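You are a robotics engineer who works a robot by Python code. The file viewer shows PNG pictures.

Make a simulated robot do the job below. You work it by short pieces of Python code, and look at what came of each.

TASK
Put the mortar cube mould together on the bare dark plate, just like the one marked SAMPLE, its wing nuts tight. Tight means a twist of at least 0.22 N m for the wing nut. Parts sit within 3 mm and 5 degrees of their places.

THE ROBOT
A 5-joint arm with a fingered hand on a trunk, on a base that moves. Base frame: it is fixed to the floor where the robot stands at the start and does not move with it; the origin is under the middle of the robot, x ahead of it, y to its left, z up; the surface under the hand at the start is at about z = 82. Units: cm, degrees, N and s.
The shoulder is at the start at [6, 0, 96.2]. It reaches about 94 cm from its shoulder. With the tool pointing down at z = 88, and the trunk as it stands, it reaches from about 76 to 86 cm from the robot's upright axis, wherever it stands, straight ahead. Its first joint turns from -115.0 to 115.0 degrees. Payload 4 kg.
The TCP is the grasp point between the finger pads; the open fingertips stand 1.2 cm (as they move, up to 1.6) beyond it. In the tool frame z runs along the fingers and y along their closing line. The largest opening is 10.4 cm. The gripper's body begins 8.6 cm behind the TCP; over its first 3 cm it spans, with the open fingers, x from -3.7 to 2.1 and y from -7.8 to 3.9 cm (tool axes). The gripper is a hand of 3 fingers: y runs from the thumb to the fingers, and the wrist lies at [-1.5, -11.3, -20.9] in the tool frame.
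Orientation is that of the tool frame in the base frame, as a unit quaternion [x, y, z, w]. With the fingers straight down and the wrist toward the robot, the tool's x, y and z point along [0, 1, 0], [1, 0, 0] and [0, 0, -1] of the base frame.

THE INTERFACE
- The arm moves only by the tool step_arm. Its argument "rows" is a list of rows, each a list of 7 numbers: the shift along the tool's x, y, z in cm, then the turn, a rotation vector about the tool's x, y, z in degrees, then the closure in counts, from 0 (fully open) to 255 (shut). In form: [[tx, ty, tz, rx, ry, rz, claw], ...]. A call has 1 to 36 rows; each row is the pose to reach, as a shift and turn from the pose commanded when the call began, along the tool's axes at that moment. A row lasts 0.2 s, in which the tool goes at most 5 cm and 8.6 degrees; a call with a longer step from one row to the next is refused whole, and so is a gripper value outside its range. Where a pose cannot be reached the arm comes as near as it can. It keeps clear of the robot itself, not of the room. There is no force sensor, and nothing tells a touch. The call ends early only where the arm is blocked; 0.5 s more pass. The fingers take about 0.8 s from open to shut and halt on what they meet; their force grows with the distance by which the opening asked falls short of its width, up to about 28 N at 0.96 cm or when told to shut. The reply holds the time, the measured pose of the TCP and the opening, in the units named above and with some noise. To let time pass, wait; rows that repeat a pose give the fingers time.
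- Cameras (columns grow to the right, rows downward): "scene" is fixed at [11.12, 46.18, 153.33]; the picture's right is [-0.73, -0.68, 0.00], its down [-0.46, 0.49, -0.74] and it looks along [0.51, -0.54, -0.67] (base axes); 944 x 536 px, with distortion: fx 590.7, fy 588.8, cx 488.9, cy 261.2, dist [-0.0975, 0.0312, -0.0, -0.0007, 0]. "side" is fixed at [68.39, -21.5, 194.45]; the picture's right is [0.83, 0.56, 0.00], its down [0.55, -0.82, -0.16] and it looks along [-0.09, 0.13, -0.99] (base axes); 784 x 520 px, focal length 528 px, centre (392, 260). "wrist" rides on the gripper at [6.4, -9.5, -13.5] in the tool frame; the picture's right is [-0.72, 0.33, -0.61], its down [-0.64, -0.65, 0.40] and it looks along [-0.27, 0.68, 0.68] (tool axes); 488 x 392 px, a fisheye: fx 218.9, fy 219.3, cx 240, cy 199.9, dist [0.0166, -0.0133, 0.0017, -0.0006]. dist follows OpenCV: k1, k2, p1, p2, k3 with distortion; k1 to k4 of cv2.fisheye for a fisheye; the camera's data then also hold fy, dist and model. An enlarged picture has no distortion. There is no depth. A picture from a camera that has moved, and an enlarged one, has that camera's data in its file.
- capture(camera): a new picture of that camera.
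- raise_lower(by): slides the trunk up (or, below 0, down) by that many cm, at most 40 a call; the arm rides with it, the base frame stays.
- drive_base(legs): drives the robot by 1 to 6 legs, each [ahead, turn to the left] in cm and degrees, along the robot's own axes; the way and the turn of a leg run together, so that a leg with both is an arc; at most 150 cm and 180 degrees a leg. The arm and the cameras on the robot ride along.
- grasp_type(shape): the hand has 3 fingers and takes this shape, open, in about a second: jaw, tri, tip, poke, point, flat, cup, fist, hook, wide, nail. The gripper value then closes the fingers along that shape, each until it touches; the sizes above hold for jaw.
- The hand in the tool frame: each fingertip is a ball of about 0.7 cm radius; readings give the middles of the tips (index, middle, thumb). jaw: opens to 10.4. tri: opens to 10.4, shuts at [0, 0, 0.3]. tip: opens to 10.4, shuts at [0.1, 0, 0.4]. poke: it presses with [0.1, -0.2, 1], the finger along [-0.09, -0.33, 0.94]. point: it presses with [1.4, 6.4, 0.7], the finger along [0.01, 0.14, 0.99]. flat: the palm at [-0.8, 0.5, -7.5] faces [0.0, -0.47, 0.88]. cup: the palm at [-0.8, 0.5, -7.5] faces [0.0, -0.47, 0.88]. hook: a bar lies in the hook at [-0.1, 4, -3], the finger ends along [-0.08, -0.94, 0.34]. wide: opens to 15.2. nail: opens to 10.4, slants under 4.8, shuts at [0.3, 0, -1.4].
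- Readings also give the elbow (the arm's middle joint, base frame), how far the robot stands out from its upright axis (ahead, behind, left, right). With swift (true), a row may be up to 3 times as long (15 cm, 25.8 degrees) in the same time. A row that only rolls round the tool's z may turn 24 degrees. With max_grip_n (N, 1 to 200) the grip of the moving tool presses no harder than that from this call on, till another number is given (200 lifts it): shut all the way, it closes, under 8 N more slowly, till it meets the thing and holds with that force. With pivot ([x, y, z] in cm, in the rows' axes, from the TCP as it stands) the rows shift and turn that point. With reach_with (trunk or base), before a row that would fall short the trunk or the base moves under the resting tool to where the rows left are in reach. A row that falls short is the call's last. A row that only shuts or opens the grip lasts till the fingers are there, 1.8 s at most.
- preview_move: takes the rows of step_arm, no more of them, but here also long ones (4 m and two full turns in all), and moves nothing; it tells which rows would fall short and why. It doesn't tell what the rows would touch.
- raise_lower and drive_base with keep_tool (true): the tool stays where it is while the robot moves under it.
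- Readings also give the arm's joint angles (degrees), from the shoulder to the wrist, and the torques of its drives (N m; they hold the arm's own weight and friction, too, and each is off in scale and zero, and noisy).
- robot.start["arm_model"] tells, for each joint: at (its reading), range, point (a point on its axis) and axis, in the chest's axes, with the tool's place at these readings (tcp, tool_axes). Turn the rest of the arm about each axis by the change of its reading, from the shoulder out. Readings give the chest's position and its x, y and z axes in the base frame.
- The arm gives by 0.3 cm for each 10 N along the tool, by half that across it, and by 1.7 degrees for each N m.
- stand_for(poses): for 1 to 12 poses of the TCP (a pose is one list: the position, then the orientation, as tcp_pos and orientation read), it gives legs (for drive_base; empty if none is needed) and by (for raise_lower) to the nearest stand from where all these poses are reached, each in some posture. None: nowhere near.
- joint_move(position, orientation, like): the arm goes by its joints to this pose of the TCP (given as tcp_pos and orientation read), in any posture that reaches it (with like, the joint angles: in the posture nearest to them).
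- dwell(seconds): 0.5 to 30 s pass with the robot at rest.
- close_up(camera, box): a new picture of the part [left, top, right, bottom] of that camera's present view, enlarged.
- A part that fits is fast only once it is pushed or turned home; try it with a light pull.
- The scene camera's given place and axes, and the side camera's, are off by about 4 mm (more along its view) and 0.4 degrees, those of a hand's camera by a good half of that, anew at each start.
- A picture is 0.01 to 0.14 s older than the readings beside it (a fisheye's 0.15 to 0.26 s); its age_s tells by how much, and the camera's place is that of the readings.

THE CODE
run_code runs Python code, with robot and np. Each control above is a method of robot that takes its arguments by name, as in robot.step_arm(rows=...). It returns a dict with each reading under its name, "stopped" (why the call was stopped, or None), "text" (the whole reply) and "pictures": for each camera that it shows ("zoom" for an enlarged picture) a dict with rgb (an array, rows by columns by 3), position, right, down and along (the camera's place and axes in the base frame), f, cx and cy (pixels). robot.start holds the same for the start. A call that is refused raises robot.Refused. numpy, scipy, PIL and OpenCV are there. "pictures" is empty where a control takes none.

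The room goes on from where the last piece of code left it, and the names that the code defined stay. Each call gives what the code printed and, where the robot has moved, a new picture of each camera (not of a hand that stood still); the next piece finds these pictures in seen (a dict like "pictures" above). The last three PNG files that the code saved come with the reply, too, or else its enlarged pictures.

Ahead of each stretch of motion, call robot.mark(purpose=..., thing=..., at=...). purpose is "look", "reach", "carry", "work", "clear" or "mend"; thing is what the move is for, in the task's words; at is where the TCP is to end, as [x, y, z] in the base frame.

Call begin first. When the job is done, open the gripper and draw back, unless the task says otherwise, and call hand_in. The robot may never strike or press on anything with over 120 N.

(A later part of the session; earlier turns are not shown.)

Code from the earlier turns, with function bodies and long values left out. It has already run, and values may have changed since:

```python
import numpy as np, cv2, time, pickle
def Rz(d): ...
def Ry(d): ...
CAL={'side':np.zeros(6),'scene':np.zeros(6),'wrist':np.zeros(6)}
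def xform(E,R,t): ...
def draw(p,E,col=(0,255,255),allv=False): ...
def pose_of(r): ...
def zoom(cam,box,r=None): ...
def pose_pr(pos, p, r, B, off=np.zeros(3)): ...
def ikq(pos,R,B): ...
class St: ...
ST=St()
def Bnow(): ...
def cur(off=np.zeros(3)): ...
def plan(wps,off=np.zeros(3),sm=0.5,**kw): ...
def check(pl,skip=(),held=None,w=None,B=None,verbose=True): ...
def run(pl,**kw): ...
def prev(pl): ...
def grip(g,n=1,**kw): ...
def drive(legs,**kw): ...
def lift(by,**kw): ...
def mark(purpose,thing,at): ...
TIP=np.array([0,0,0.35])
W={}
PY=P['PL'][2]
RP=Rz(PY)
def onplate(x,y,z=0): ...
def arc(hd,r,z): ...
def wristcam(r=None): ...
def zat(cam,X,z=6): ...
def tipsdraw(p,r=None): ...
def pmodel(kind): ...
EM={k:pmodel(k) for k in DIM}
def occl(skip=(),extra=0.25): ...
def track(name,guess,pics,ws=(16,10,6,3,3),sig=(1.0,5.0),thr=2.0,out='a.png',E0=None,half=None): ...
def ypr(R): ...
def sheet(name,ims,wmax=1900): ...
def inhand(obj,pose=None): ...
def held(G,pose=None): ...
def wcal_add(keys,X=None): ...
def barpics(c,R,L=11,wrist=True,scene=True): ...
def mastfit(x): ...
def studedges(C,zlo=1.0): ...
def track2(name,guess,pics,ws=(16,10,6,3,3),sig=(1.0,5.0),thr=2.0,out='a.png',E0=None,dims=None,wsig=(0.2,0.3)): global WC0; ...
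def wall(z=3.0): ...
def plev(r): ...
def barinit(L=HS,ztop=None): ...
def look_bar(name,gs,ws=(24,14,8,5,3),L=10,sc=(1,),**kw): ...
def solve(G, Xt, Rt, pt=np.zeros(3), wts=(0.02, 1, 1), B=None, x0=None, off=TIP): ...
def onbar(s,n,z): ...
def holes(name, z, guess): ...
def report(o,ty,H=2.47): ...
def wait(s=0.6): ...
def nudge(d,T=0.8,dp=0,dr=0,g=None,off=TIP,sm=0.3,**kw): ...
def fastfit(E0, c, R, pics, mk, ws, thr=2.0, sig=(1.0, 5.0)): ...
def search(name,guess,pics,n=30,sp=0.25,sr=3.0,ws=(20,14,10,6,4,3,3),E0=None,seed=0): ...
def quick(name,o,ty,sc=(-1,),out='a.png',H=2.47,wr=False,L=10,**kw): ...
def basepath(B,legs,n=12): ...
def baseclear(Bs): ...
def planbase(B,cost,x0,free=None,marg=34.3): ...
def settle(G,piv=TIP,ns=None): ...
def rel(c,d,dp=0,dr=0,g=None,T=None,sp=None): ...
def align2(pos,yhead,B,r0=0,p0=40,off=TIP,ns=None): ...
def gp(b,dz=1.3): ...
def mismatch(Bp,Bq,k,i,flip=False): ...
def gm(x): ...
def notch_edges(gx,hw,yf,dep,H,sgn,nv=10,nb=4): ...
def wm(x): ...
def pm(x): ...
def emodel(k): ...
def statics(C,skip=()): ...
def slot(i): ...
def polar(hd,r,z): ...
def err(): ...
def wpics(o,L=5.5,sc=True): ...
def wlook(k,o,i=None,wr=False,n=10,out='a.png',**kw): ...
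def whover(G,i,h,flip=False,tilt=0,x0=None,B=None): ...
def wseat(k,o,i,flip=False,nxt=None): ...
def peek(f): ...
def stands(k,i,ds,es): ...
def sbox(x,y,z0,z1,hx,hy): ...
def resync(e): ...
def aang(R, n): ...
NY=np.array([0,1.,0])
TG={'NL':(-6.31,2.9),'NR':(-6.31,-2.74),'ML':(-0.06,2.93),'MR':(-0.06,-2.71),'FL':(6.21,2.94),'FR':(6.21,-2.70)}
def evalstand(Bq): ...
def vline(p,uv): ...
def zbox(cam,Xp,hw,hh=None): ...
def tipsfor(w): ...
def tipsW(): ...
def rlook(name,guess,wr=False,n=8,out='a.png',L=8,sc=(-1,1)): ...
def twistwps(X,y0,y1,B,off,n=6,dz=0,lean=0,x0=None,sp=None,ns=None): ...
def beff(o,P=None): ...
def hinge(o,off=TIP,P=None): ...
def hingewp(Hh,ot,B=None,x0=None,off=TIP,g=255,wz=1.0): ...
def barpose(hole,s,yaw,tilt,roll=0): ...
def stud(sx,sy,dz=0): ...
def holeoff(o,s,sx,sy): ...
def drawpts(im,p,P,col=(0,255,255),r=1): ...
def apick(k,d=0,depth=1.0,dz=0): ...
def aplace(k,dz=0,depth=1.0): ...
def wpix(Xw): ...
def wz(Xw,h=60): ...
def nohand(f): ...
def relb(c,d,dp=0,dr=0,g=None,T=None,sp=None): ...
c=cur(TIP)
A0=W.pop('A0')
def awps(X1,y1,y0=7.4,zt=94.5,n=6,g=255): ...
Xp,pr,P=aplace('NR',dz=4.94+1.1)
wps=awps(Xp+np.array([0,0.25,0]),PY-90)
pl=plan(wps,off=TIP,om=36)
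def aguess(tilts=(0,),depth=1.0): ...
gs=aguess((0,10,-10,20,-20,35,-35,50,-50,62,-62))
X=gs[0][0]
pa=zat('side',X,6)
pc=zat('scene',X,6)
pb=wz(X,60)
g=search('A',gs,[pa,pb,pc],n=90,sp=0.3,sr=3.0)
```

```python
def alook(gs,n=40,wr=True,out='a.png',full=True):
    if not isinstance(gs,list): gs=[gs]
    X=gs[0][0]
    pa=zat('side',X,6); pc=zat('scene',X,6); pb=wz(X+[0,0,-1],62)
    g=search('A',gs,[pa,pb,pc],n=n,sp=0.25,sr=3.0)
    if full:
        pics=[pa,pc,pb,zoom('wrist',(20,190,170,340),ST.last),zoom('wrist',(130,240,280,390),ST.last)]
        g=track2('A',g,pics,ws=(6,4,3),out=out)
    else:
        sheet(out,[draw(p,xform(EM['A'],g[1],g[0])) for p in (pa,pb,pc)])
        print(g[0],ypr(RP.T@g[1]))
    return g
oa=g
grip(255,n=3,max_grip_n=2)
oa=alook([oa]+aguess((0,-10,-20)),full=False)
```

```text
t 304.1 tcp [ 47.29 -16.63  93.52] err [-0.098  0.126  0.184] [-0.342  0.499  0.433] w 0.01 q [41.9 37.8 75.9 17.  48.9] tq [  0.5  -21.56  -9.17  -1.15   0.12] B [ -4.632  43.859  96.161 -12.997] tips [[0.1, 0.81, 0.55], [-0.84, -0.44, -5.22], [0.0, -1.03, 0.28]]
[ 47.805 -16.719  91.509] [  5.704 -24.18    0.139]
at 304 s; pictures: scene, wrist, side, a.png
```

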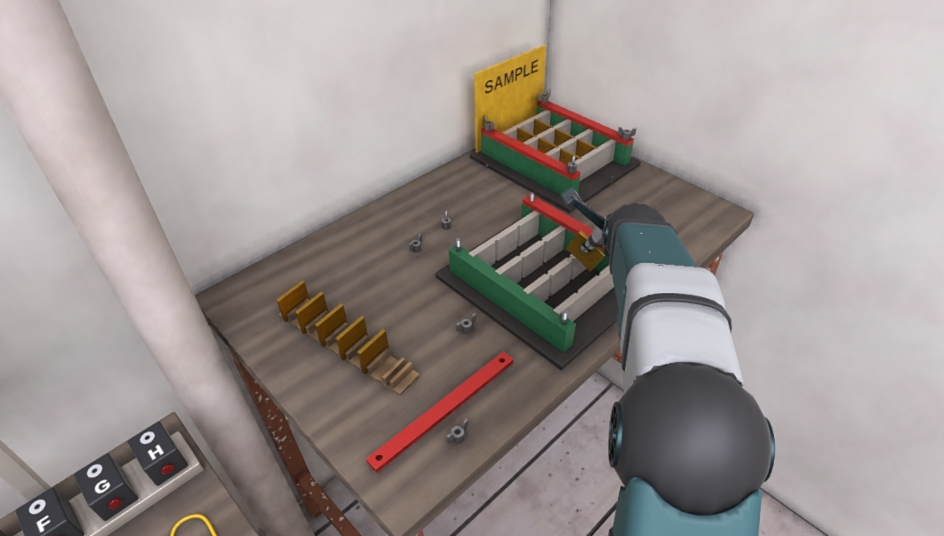

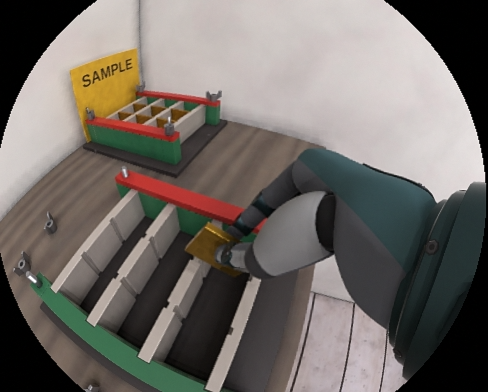

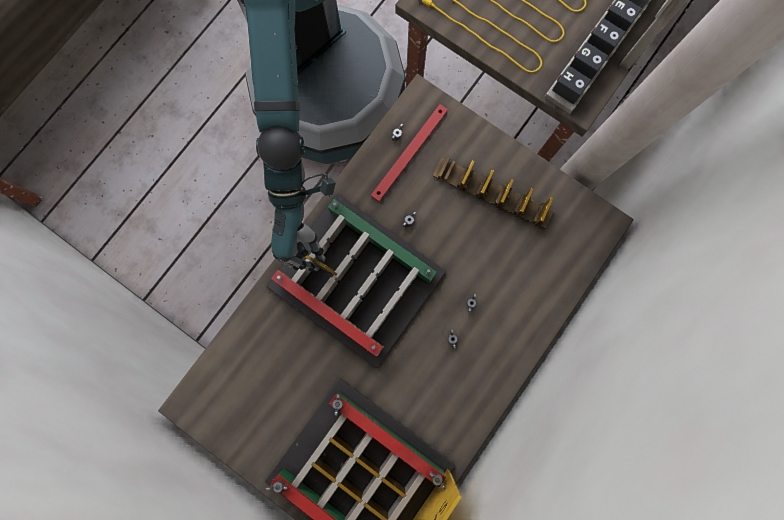

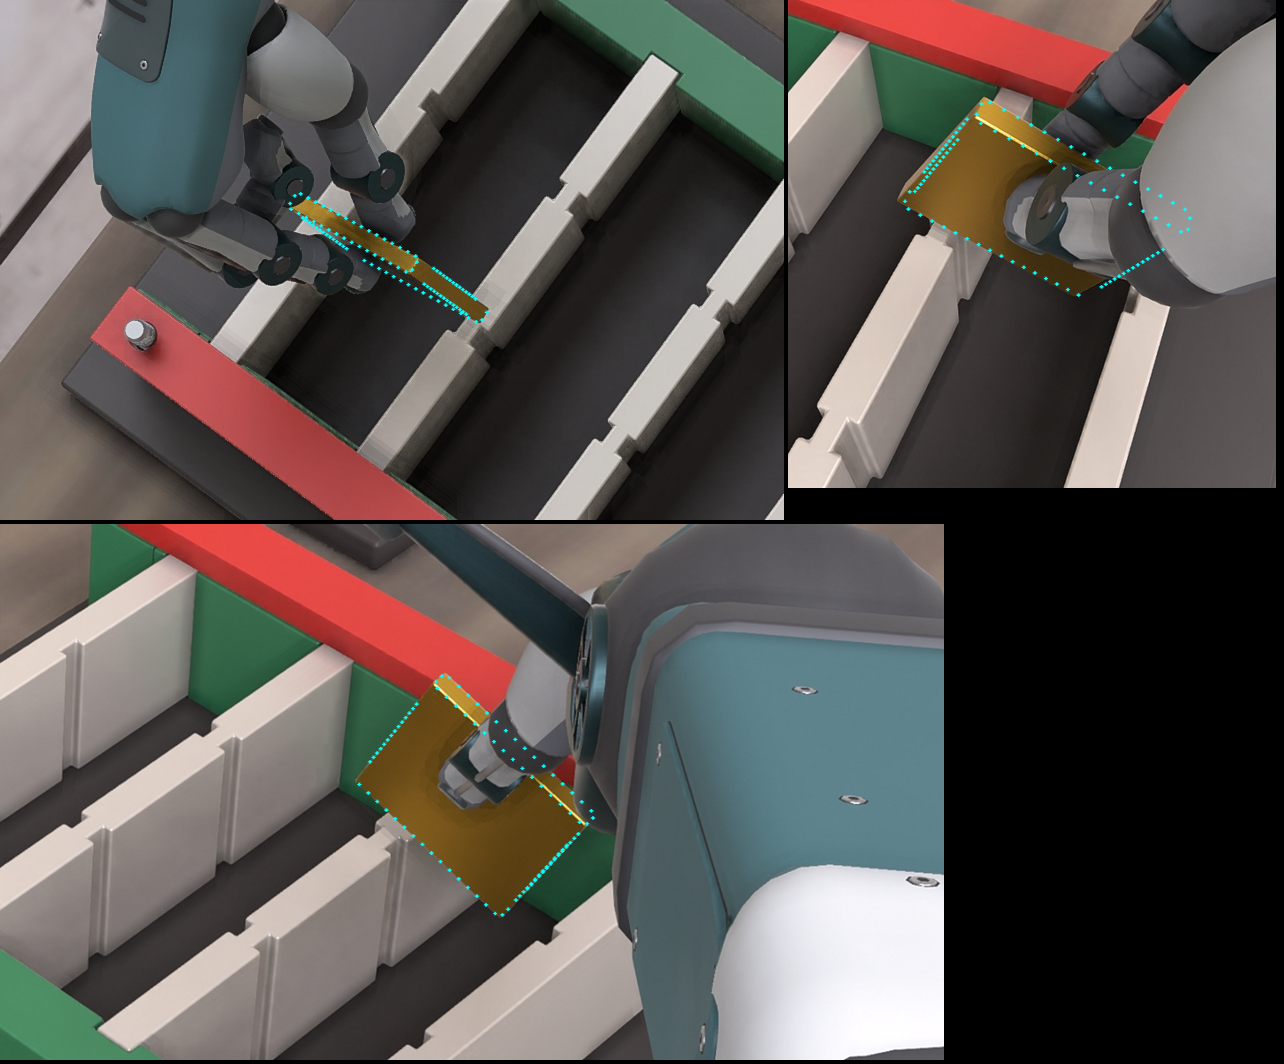

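```python
wait(2.0)
oa=alook([oa]+aguess((0,-10,-20)),full=True)
Pn=pose_of(ST.last); e=Pn[1]@CAL['wrist'][:3]; print('wcam in base',e)
t=tipsW()[[0,2]]; print(t)
print('pinch in amber (reading)',oa[1].T@(t.mean(0)-oa[0]))
pa=zat('side',oa[0],6); pc=zat('scene',oa[0],6)
sheet('b.png',[tipsdraw(pa),tipsdraw(pc)])
```

```text
t 306.1 tcp [ 47.29 -16.63  93.52] err [-0.098  0.126  0.184] [-0.342  0.499  0.433] w 0.01 q [41.9 37.8 75.9 17.  48.9] tq [  0.49 -21.25  -9.14  -1.15   0.12] B [ -4.632  43.859  96.161 -12.997] tips [[0.1, 0.81, 0.55], [-0.84, -0.44, -5.22], [0.0, -1.03, 0.28]]
A c [ 47.667 -16.706  91.456] plate [-6.245 -2.429  8.386] ypr [  5.829 -20.14    0.584] moved [-0.003  0.002  0.03   0.207 -0.643 -0.049] sd [0.009 0.009 0.013 0.146 0.265 0.195] fit 213 0.91 1814 0.92 wcam [-0.101  0.449  0.183  0.139  0.005  0.213]
wcam in base [ 0.007 -0.451 -0.205]
[[ 47.659 -17.455  93.131]
 [ 47.484 -15.607  93.284]]
pinch in amber (reading) [0.523 0.198 1.671]
at 306 s; pictures: scene, wrist, side, a.png, b.png
```

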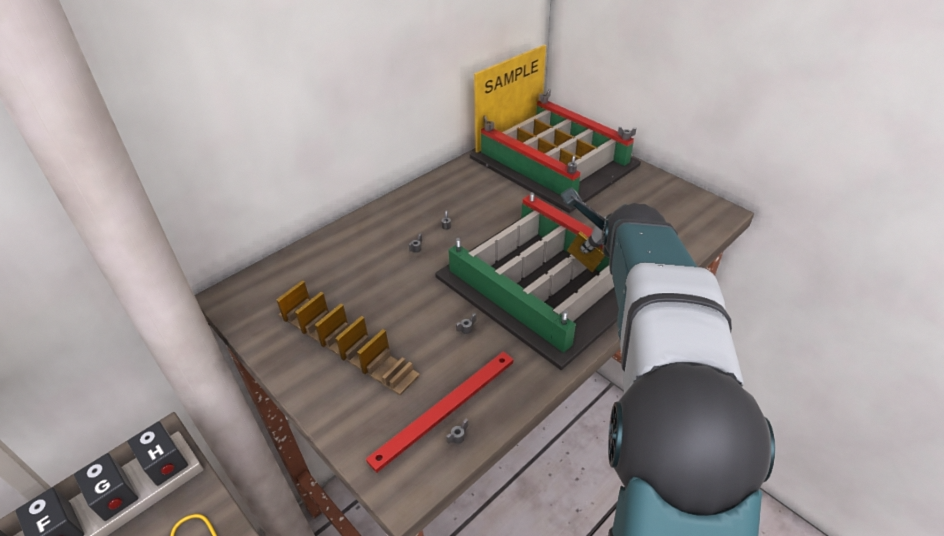

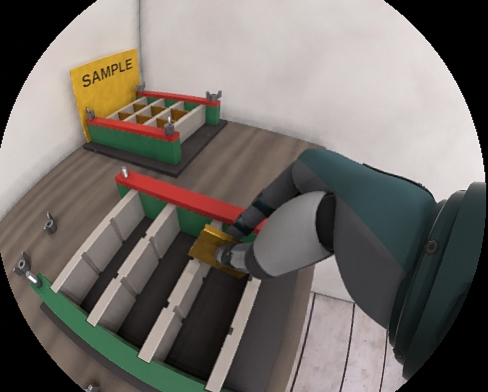

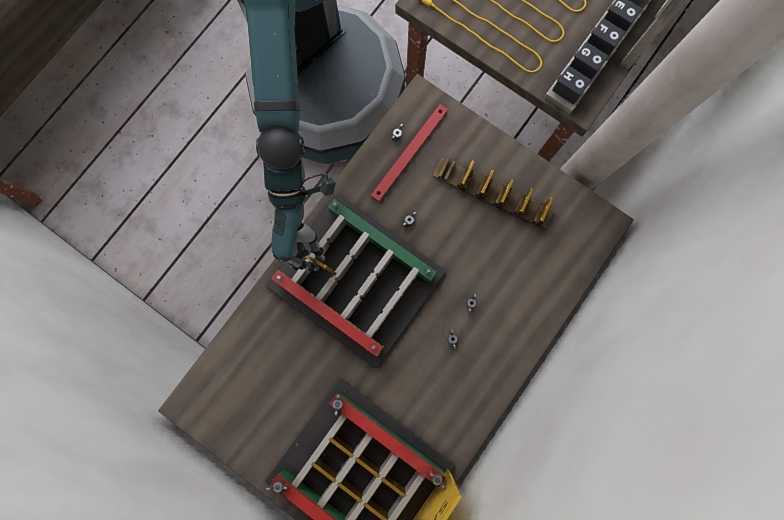

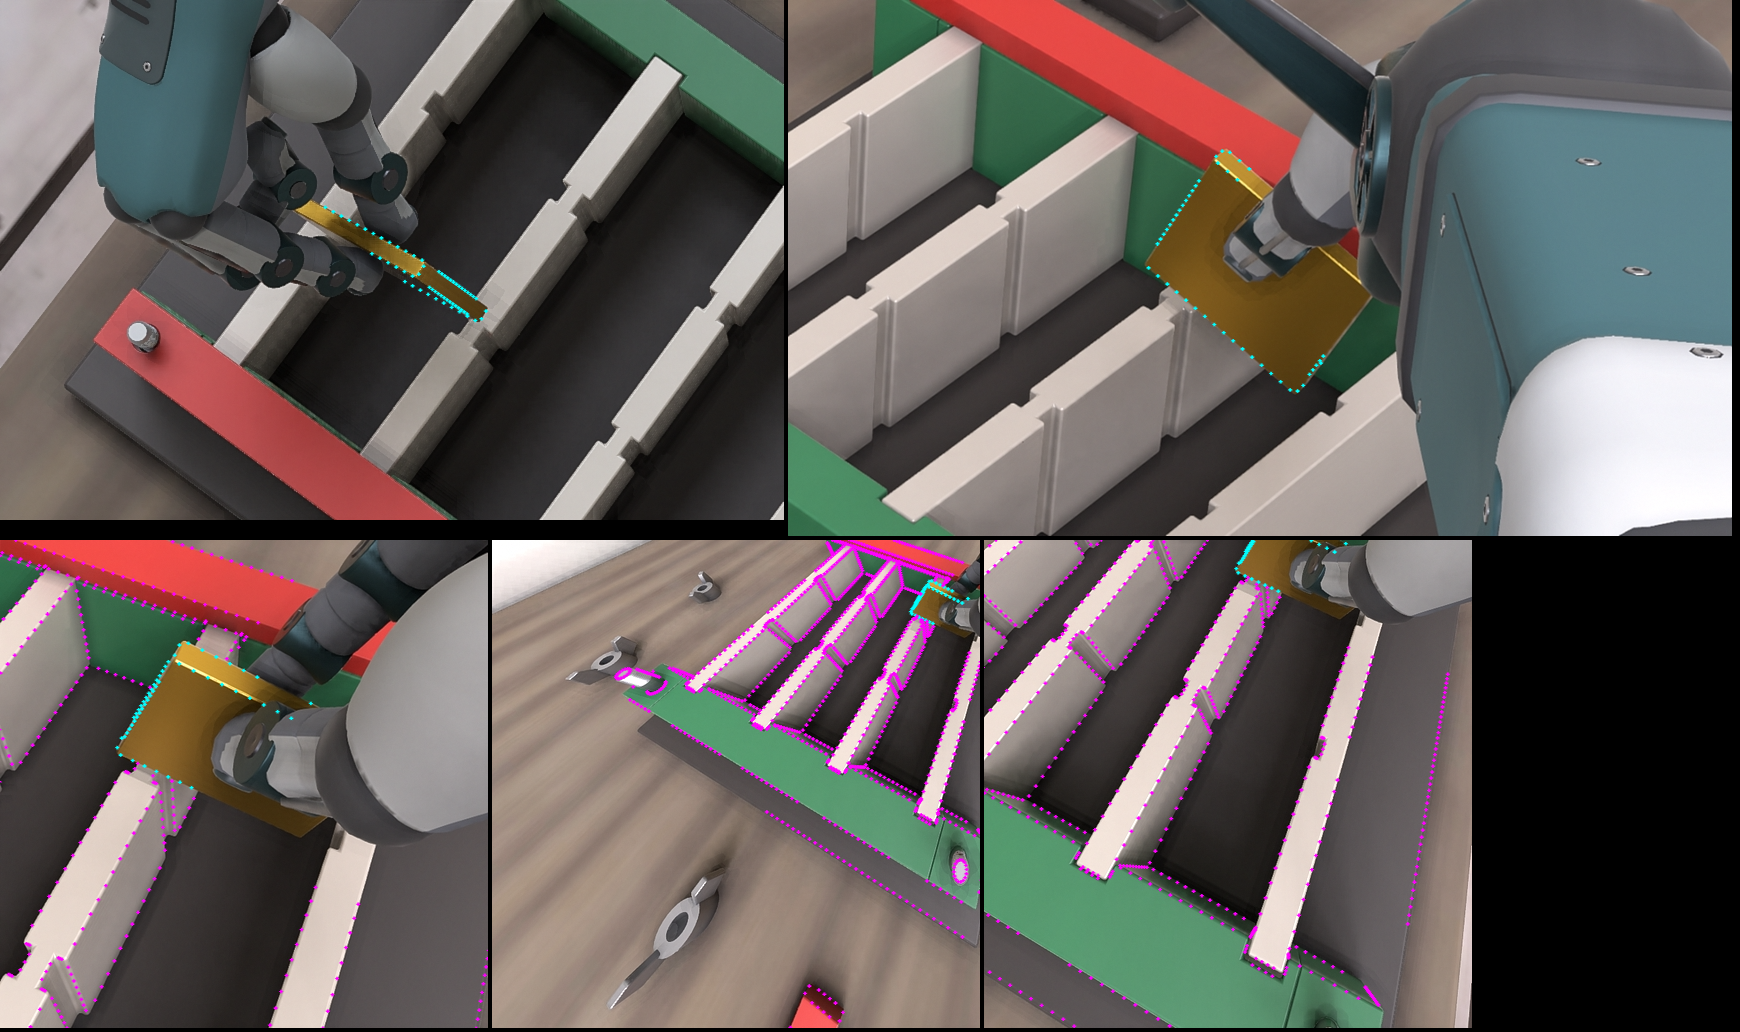

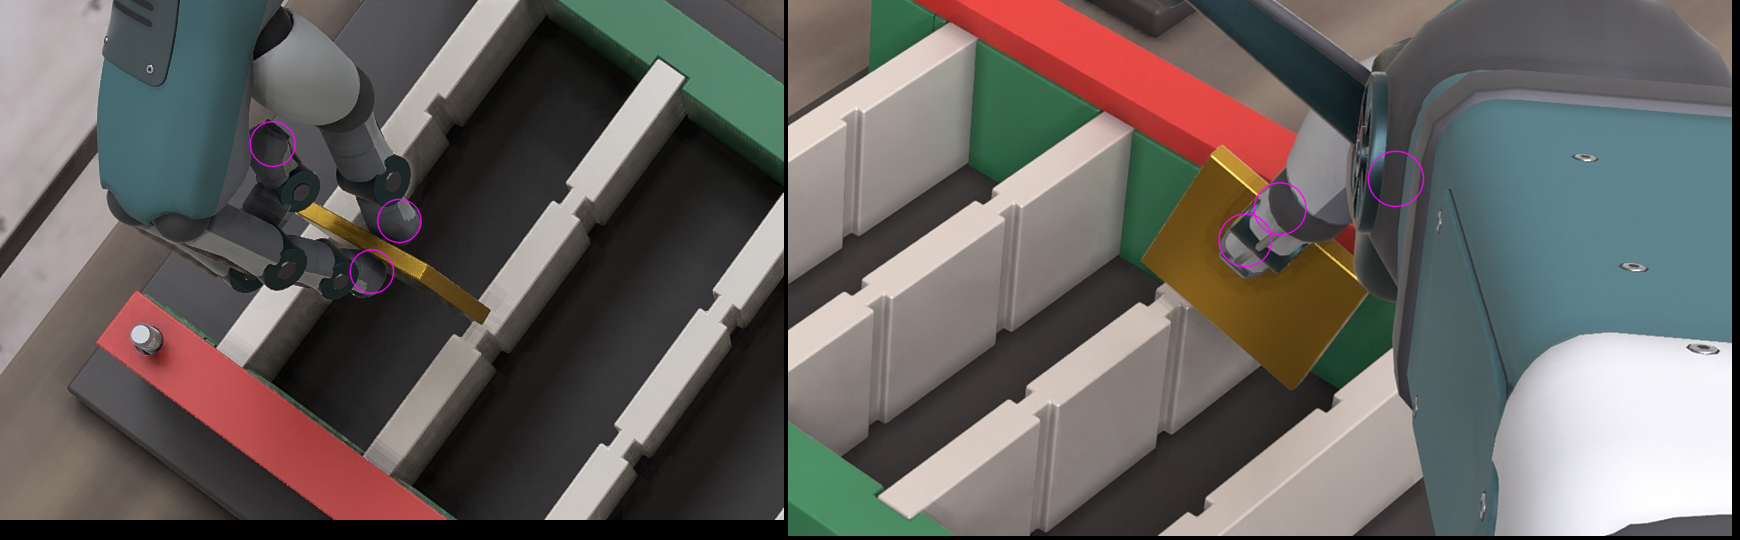

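```python
grip(255,n=1,max_grip_n=10)
oa=alook([oa],full=True)
def acorn(o,k):
    x,y=TG[k]; T=onplate(x,y,0); out=[]
    for s in (-1,1):
        q=RP.T@(o[0]+o[1]@np.array([s*2.75,0,-2.47])-T); q[2]-=4.94
        out.append(q)
    e=ypr(RP.T@o[1])
    print(' near corner',np.round(out[0],3),'far corner',np.round(out[1],3),'yaw/tilt/lean',np.round(e,2))
    return out
acorn(oa,'NR')
print('pinch in amber (reading)',oa[1].T@(tipsW()[[0,2]].mean(0)-oa[0]))
```

```text
t 306.8 tcp [ 47.29 -16.63  93.52] err [-0.098  0.126  0.184] [-0.342  0.499  0.433] w 0.1 q [41.9 37.8 75.9 17.  48.9] tq [  0.59 -21.57  -9.01  -1.15   0.09] B [ -4.632  43.859  96.161 -12.997] tips [[0.16, 0.72, 0.4], [-1.03, -0.42, -5.49], [-0.1, -0.88, 0.29]]
A c [ 47.648 -16.682  91.528] plate [-6.265 -2.405  8.458] ypr [  6.111 -20.054   0.915] moved [-0.009  0.016  0.018  0.527  0.085 -0.091] sd [0.008 0.009 0.013 0.191 0.259 0.169] fit 228 0.87 1811 0.92 wcam [-0.098  0.46   0.178  0.161 -0.002  0.217]
 near corner [-1.686  0.189  0.255] far corner [3.451 0.739 2.141] yaw/tilt/lean [  6.11 -20.05   0.91]
pinch in amber (reading) [0.473 0.158 1.662]
at 307 s; pictures: scene, wrist, side, a.png
```

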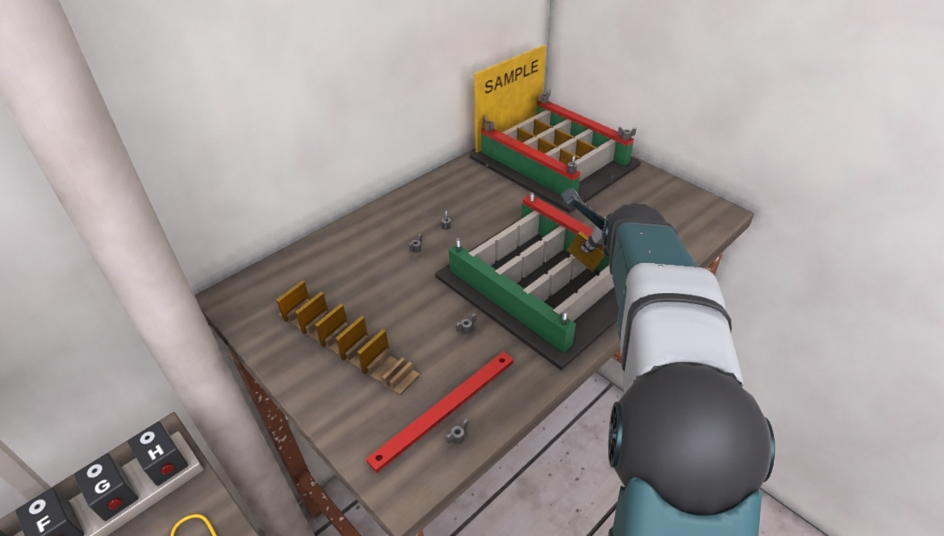

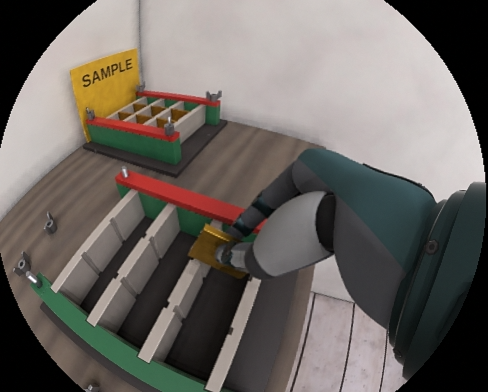

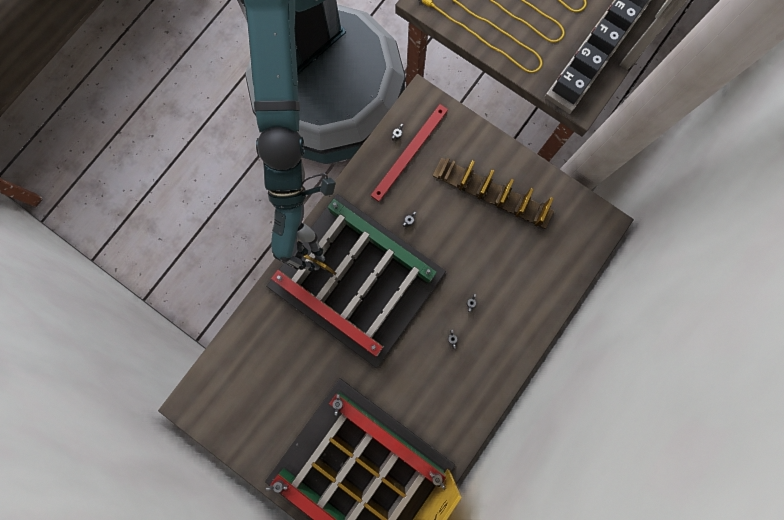

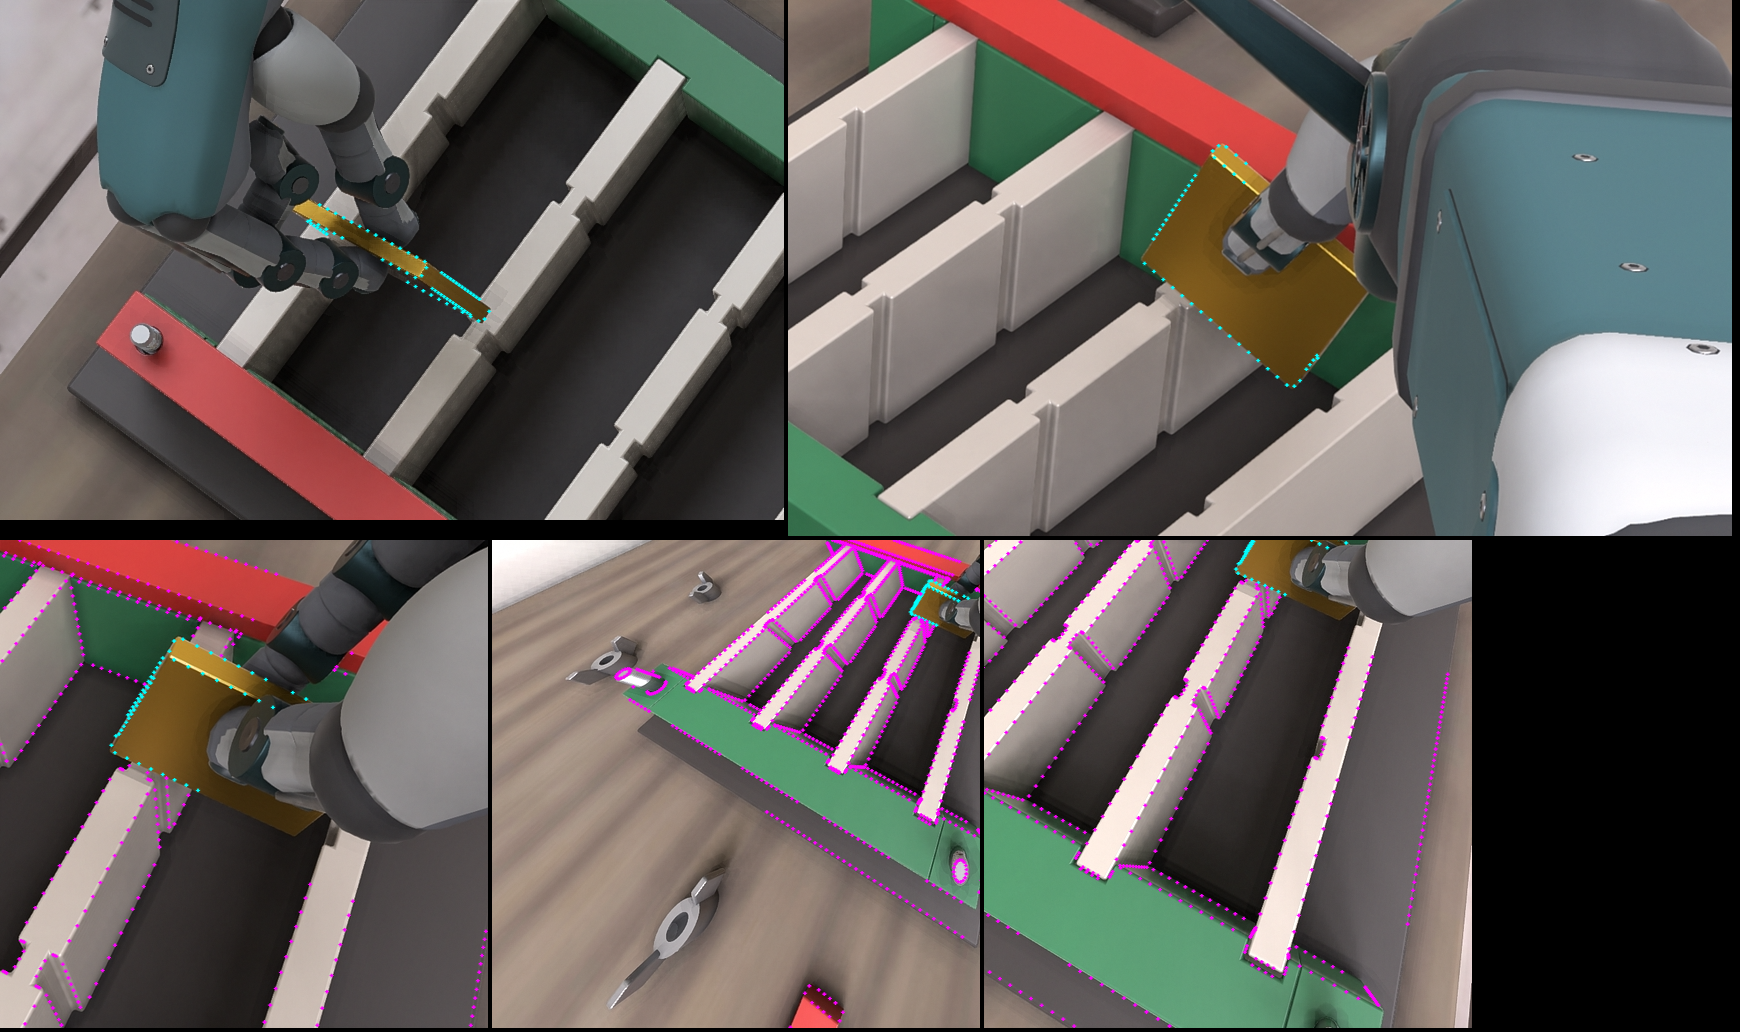

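```python
def nsof(o):
    n=ST.cmd[1].T@o[1][:,1]
    return n*np.sign(n[1])
def pinchin(o):
    c=cur(TIP); return o[1].T@(np.array(c[:3])-o[0])
print(nsof(oa), pinchin(oa), cur(TIP))
c=cur(TIP)
ns=nsof(oa)
# pivot (true) relative to near corner for tilt th
pv=np.array([0.32,0,1.6])
def cornrel(th): return Ry(th)@(np.array([-2.75,0,-2.47])-pv)
print(cornrel(-20),cornrel(-25),cornrel(0))
d=np.array([-2.9,0.45,0.4])-(np.array([-1.686,0.35,0.255])+cornrel(-24)-cornrel(-20))
X1=np.array(c[:3])+RP@d
(p1_,r1_),P1=align2(X1,PY-90-2.0,Bnow(),r0=c[4],p0=c[3],off=TIP,ns=ns)
print(d,p1_,r1_,np.degrees(np.arccos(-P1[1][2,2])),ikq(P1[0],P1[1],Bnow()))
pl=plan([[*X1,p1_,r1_,255,0.6]],off=TIP)
check(pl)
```

```text
[0.083 0.994 0.077] [ 0.462 -0.056  1.453] [ 47.59  -16.765  93.05   49.32   49.631]
[-1.493  0.    -4.875] [-1.062  0.    -4.986] [-3.07  0.   -4.07]
[-1.558  0.1    0.237] 57.31815934221303 62.07117758686253 48.05013235128487 [42.926 34.245 87.739  0.702 62.071]
rows 7 joint margin 52.2 q_end [42.926 34.245 87.739  0.702 62.071] hand [(4.65, 'sNR', 6), (4.69, 'WA', 5), (4.99, 'WC', 0), (5.62, 'R2', 6)] held []
at 307 s; pictures: none, as the robot has not moved
```

```python
run(pl,max_grip_n=2)
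wait(1.0)
gs=[(oa[0]+RP@np.array([-1.5+0.027*(-t-20),0.1,0.24]),Rz(PY)@Ry(t)) for t in (-20,-25,-30)]
oa=alook(gs,full=True); cs=acorn(oa,'NR'); print(nsof(oa), pinchin(oa))
```

```text
t 308.6 tcp [ 45.77 -16.6   93.79] err [-0.011 -0.046  0.269] [-0.323  0.509  0.471] w 0.0 q [43.  33.9 87.8  0.9 61.2] tq [  0.32 -19.84  -9.03  -1.29   0.06] B [ -4.633  43.859  96.16  -12.997] tips [[0.05, 0.79, 0.46], [-0.85, -0.38, -5.24], [0.01, -0.98, 0.26]]
t 309.6 tcp [ 45.78 -16.59  93.79] err [-0.001 -0.036  0.269] [-0.366  0.666  0.326] w 0.0 q [43.  33.9 87.8  1.  61.2] tq [  0.38 -20.38  -8.9   -1.26   0.12] B [ -4.633  43.859  96.16  -12.997] tips [[0.05, 0.79, 0.46], [-0.85, -0.38, -5.24], [0.01, -0.98, 0.26]]
A c [ 46.415 -16.711  91.782] plate [-7.497 -2.485  8.712] ypr [ -1.827 -26.672   0.937] moved [ 0.007 -0.008  0.014 -0.118 -0.083 -0.019] sd [0.009 0.009 0.014 0.177 0.209 0.189] fit 191 0.95 1841 0.92 wcam [-0.122  0.471  0.248  0.1   -0.016  0.048]
 near corner [-2.533  0.339  0.331] far corner [2.379 0.182 2.8  ] yaw/tilt/lean [ -1.83 -26.67   0.94]
[0.079 0.992 0.094] [0.332 0.107 1.516]
at 310 s; pictures: scene, wrist, side, a.png
```

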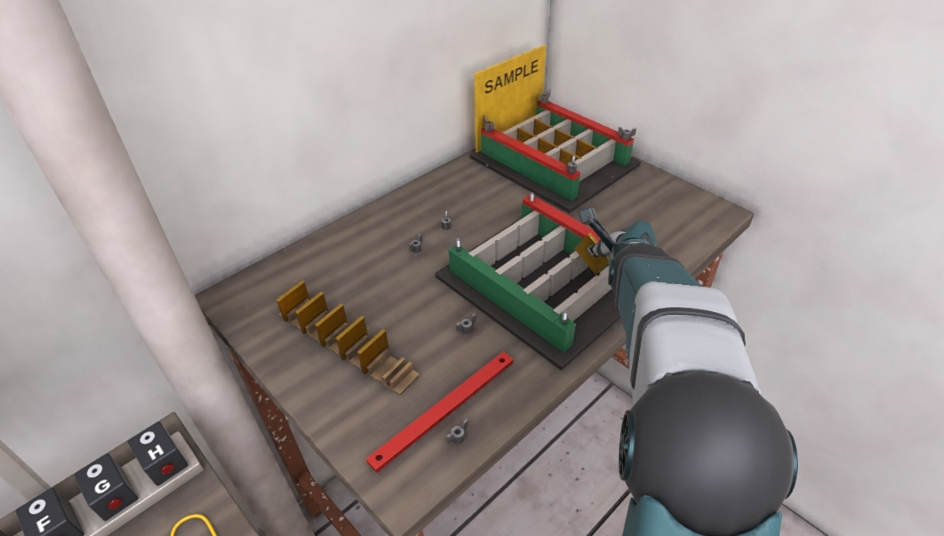

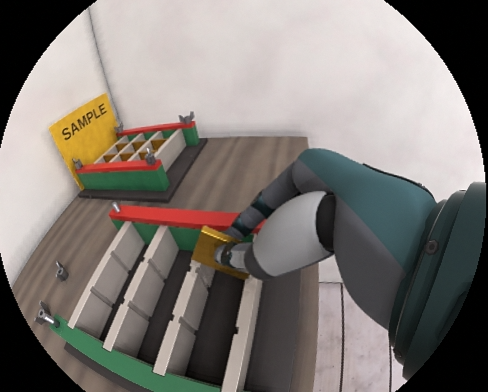

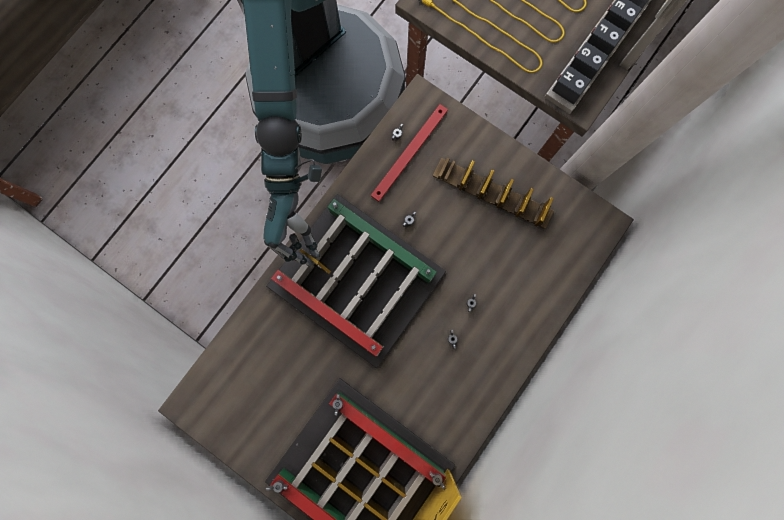

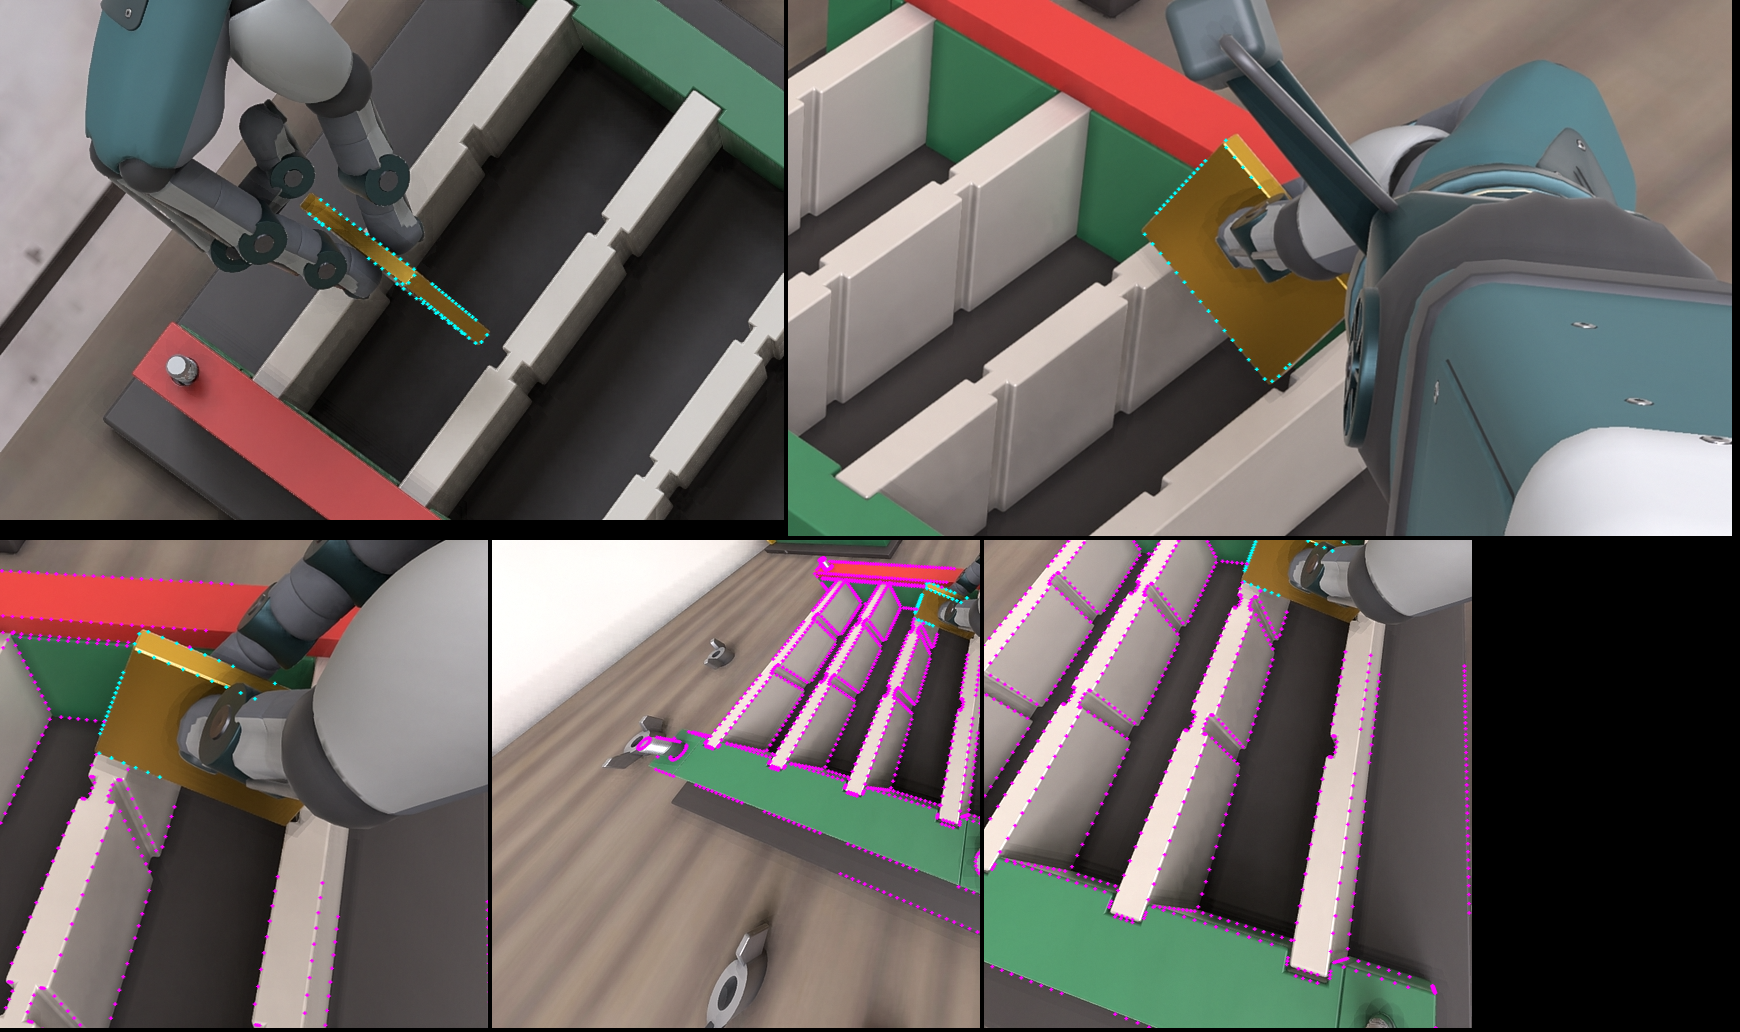

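```python
c=cur(TIP)
b0=-cornrel(-26.7)
base=np.array([-0.42,-0.08,-0.41])
wps=[rel(c,(-0.42,-0.08,-0.1),T=0.4),rel(c,base,T=0.4)]
for th in (-20,-13,-6,0):
    d=base+(-cornrel(th)-b0)+np.array([0,0,0.04*(1+th/26.7)])
    wps.append(rel(c,d,T=0.35))
    print(d)
pl=plan(wps,off=TIP,sm=0.3); check(pl)
run(pl)
T=onplate(*TG['NR'],0)
gs=[(T+RP@np.array([-2.95,0.25,4.94])+Rz(PY)@Ry(t)@np.array([2.75,0,2.47]),Rz(PY)@Ry(t)) for t in (0,-5,-10,-15)]
oa=alook(gs,full=True); cs=acorn(oa,'NR'); print(nsof(oa), pinchin(oa))
```

```text
[ 0.159 -0.08  -0.541]
[ 0.742 -0.08  -0.749]
[ 1.294 -0.08  -1.026]
[ 1.736 -0.08  -1.315]
rows 13 joint margin 52.1 q_end [41.898 37.104 85.197  0.386 62.071] hand [(3.67, 'sNR', 12), (3.89, 'WC', 12), (4.13, 'WA', 11), (4.36, 'R2', 12)] held []
t 312.5 tcp [ 47.42 -16.69  92.42] err [-0.092  0.02   0.214] [-0.199  0.387  0.258] w 0.0 q [41.9 36.8 85.2  0.8 61.6] tq [  0.46 -19.62  -8.59  -0.95   0.02] B [ -4.634  43.86   96.16  -12.997] tips [[0.06, 0.7, 0.52], [-0.85, -0.38, -5.24], [0.08, -1.02, 0.23]]
A c [ 47.382 -16.759  90.485] plate [-6.528 -2.493  7.415] ypr [-0.642  2.645  1.599] moved [-0.031  0.007  0.049  0.277  1.401 -0.103] sd [0.01  0.013 0.016 0.203 0.354 0.288] fit 181 0.94 1769 0.92 wcam [-0.175  0.474  0.345  0.296 -0.1    0.083]
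 near corner [-3.078  0.348  0.135] far corner [ 2.416  0.287 -0.119] yaw/tilt/lean [-0.64  2.64  1.6 ]
[0.065 0.993 0.099] [0.317 0.069 1.502]
at 313 s; pictures: scene, wrist, side, a.png
```

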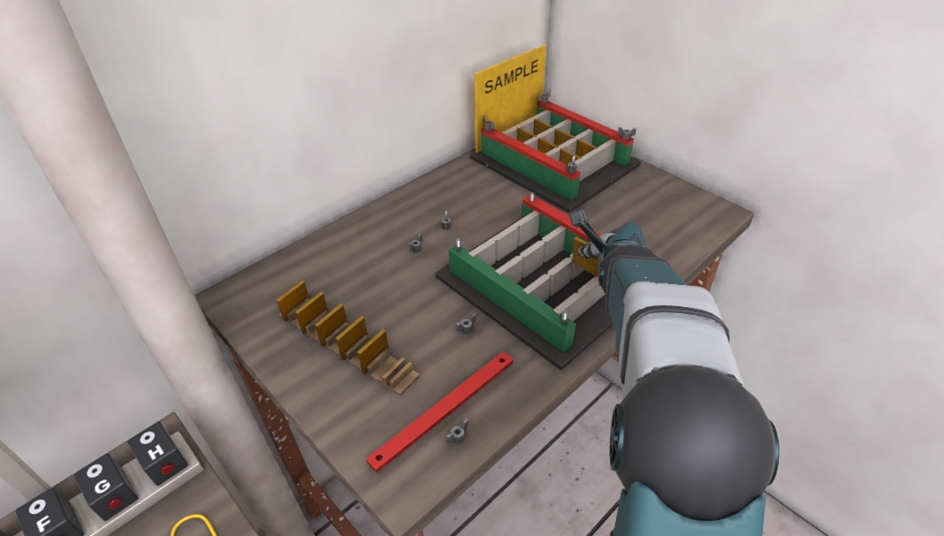

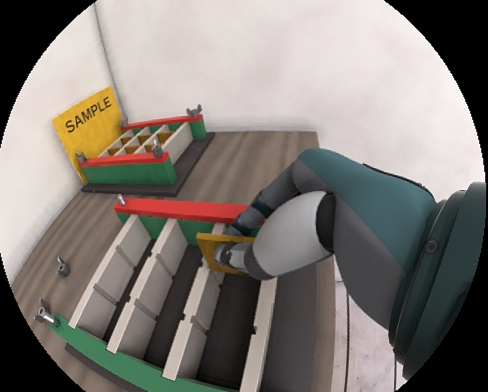

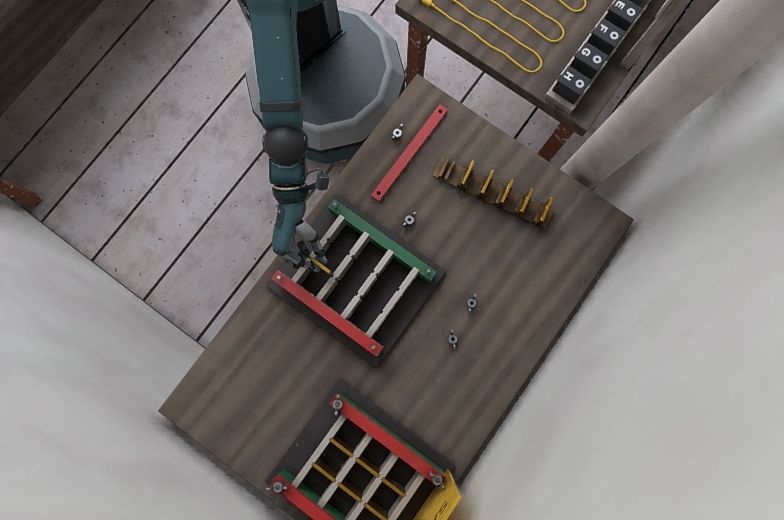

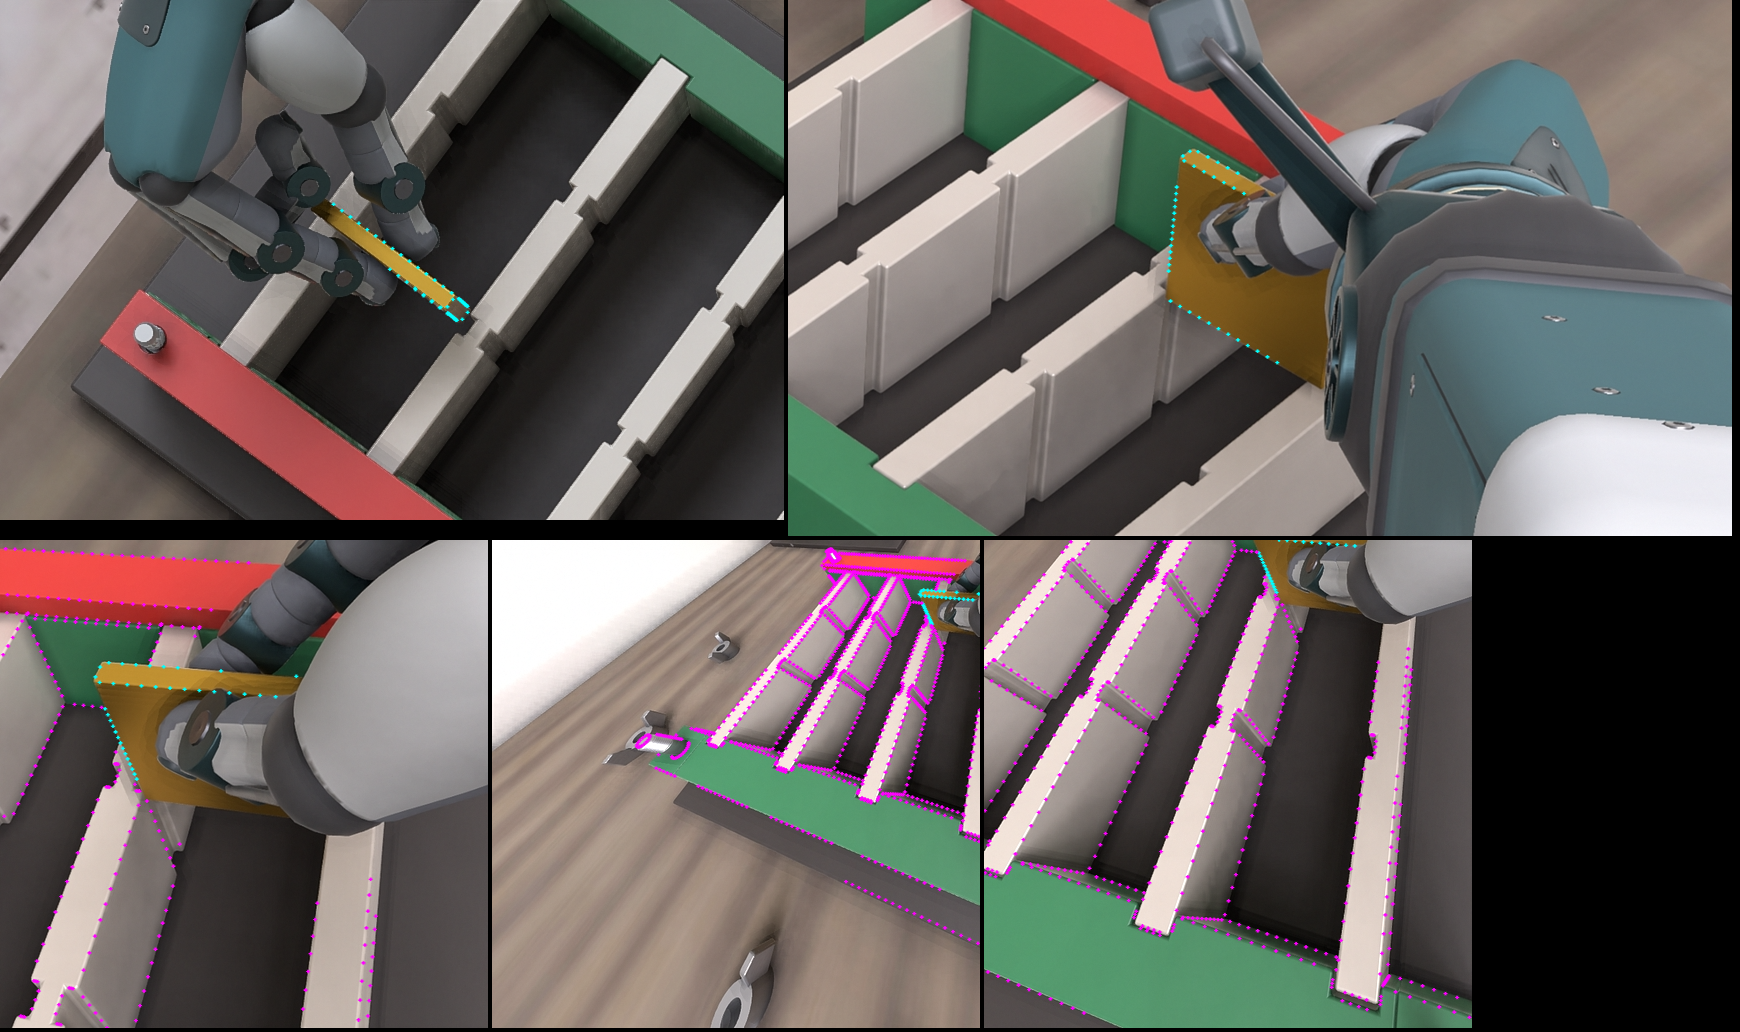

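```python
def amove(o,k,dz,yaw=0,T=0.6,fix=1.0,dxy=(0,0),pre=None):
    """hand target that puts the bottom centre of the held divider dz above slot k, normal square"""
    c=cur(TIP); ns=nsof(o)
    (p_,r_),P=align2(np.array(c[:3]),PY-90+yaw,Bnow(),r0=c[4],p0=c[3],off=TIP,ns=ns)
    p_=c[3]+fix*(p_-c[3]); r_=c[4]+fix*(r_-c[4])
    G=inhand(o,ST.cmd); X=np.array(c[:3])
    Tg=onplate(TG[k][0]+dxy[0],TG[k][1]+dxy[1],4.94+dz)
    for i in range(4):
        P=pose_pr(X,p_,r_,Bnow(),TIP); h=held(G,P)
        X=X+Tg-(h[0]+h[1]@np.array([0,0,-2.47]))
    print(' move',np.round(RP.T@(X-np.array(c[:3])),3),'dp,dr',round(p_-c[3],2),round(r_-c[4],2),'-> ypr',np.round(ypr(RP.T@h[1]),2))
    return [*X,p_,r_,255,-T],h
grip(255,max_grip_n=8)
c=cur(TIP)
wp,h=amove(oa,'NR',0.5,yaw=-0.0,fix=0.7)
pl=plan([rel(c,(0,0,0.35),T=0.3),wp],off=TIP,sm=0.3); check(pl)
run(pl); wait(0.5)
oa=alook([h],full=True); cs=acorn(oa,'NR'); print(nsof(oa), pinchin(oa))
```

```text
t 313.2 tcp [ 47.42 -16.7   92.37] err [-0.092  0.01   0.164] [-0.199  0.387  0.258] w 0.07 q [41.9 36.8 85.2  0.8 61.5] tq [  0.51 -20.72  -8.38  -1.15   0.09] B [ -4.634  43.86   96.16  -12.997] tips [[0.21, 0.73, 0.4], [-0.93, -0.38, -5.47], [0.11, -0.89, 0.33]]
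 move [ 0.341 -0.235  0.491] dp,dr 0.8 -0.93 -> ypr [-0.09  2.78  0.48]
rows 6 joint margin 54.9 q_end [41.795 37.3   84.379  0.207 61.137] hand [(3.72, 'sNR', 0), (3.96, 'WC', 0), (4.2, 'WA', 0), (4.43, 'R2', 0)] held []
t 314.7 tcp [ 47.83 -16.98  93.01] err [-0.013 -0.023  0.313] [-0.055  0.692  0.213] w 0.07 q [41.8 37.  84.1  1.1 60.5] tq [  0.46 -20.69  -8.92  -1.2    0.05] B [ -4.634  43.86   96.16  -12.997] tips [[0.13, 0.72, 0.41], [-0.81, -0.21, -5.87], [0.0, -0.86, 0.3]]
t 315.2 tcp [ 47.87 -16.95  92.97] err [0.027 0.007 0.273] [0.002 0.688 0.363] w 0.07 q [41.8 37.  84.1  1.  60.5] tq [  0.02 -20.84  -9.14  -1.35   0.15] B [ -4.635  43.86   96.16  -12.997] tips [[0.13, 0.72, 0.41], [-0.81, -0.21, -5.87], [0.0, -0.86, 0.3]]
A c [ 47.735 -17.079  91.006] plate [-6.163 -2.799  7.936] ypr [-0.459 -0.326  0.209] moved [-0.016  0.023  0.091  0.956  0.501 -0.313] sd [0.009 0.011 0.016 0.182 0.308 0.227] fit 184 0.94 1761 0.92 wcam [-0.184  0.523  0.205  0.094 -0.065  0.199]
 near corner [-2.588 -0.028  0.51 ] far corner [ 2.911 -0.072  0.541] yaw/tilt/lean [-0.46 -0.33  0.21]
[0.064 0.994 0.091] [0.369 0.101 1.455]
at 315 s; pictures: scene, wrist, side, a.png
```

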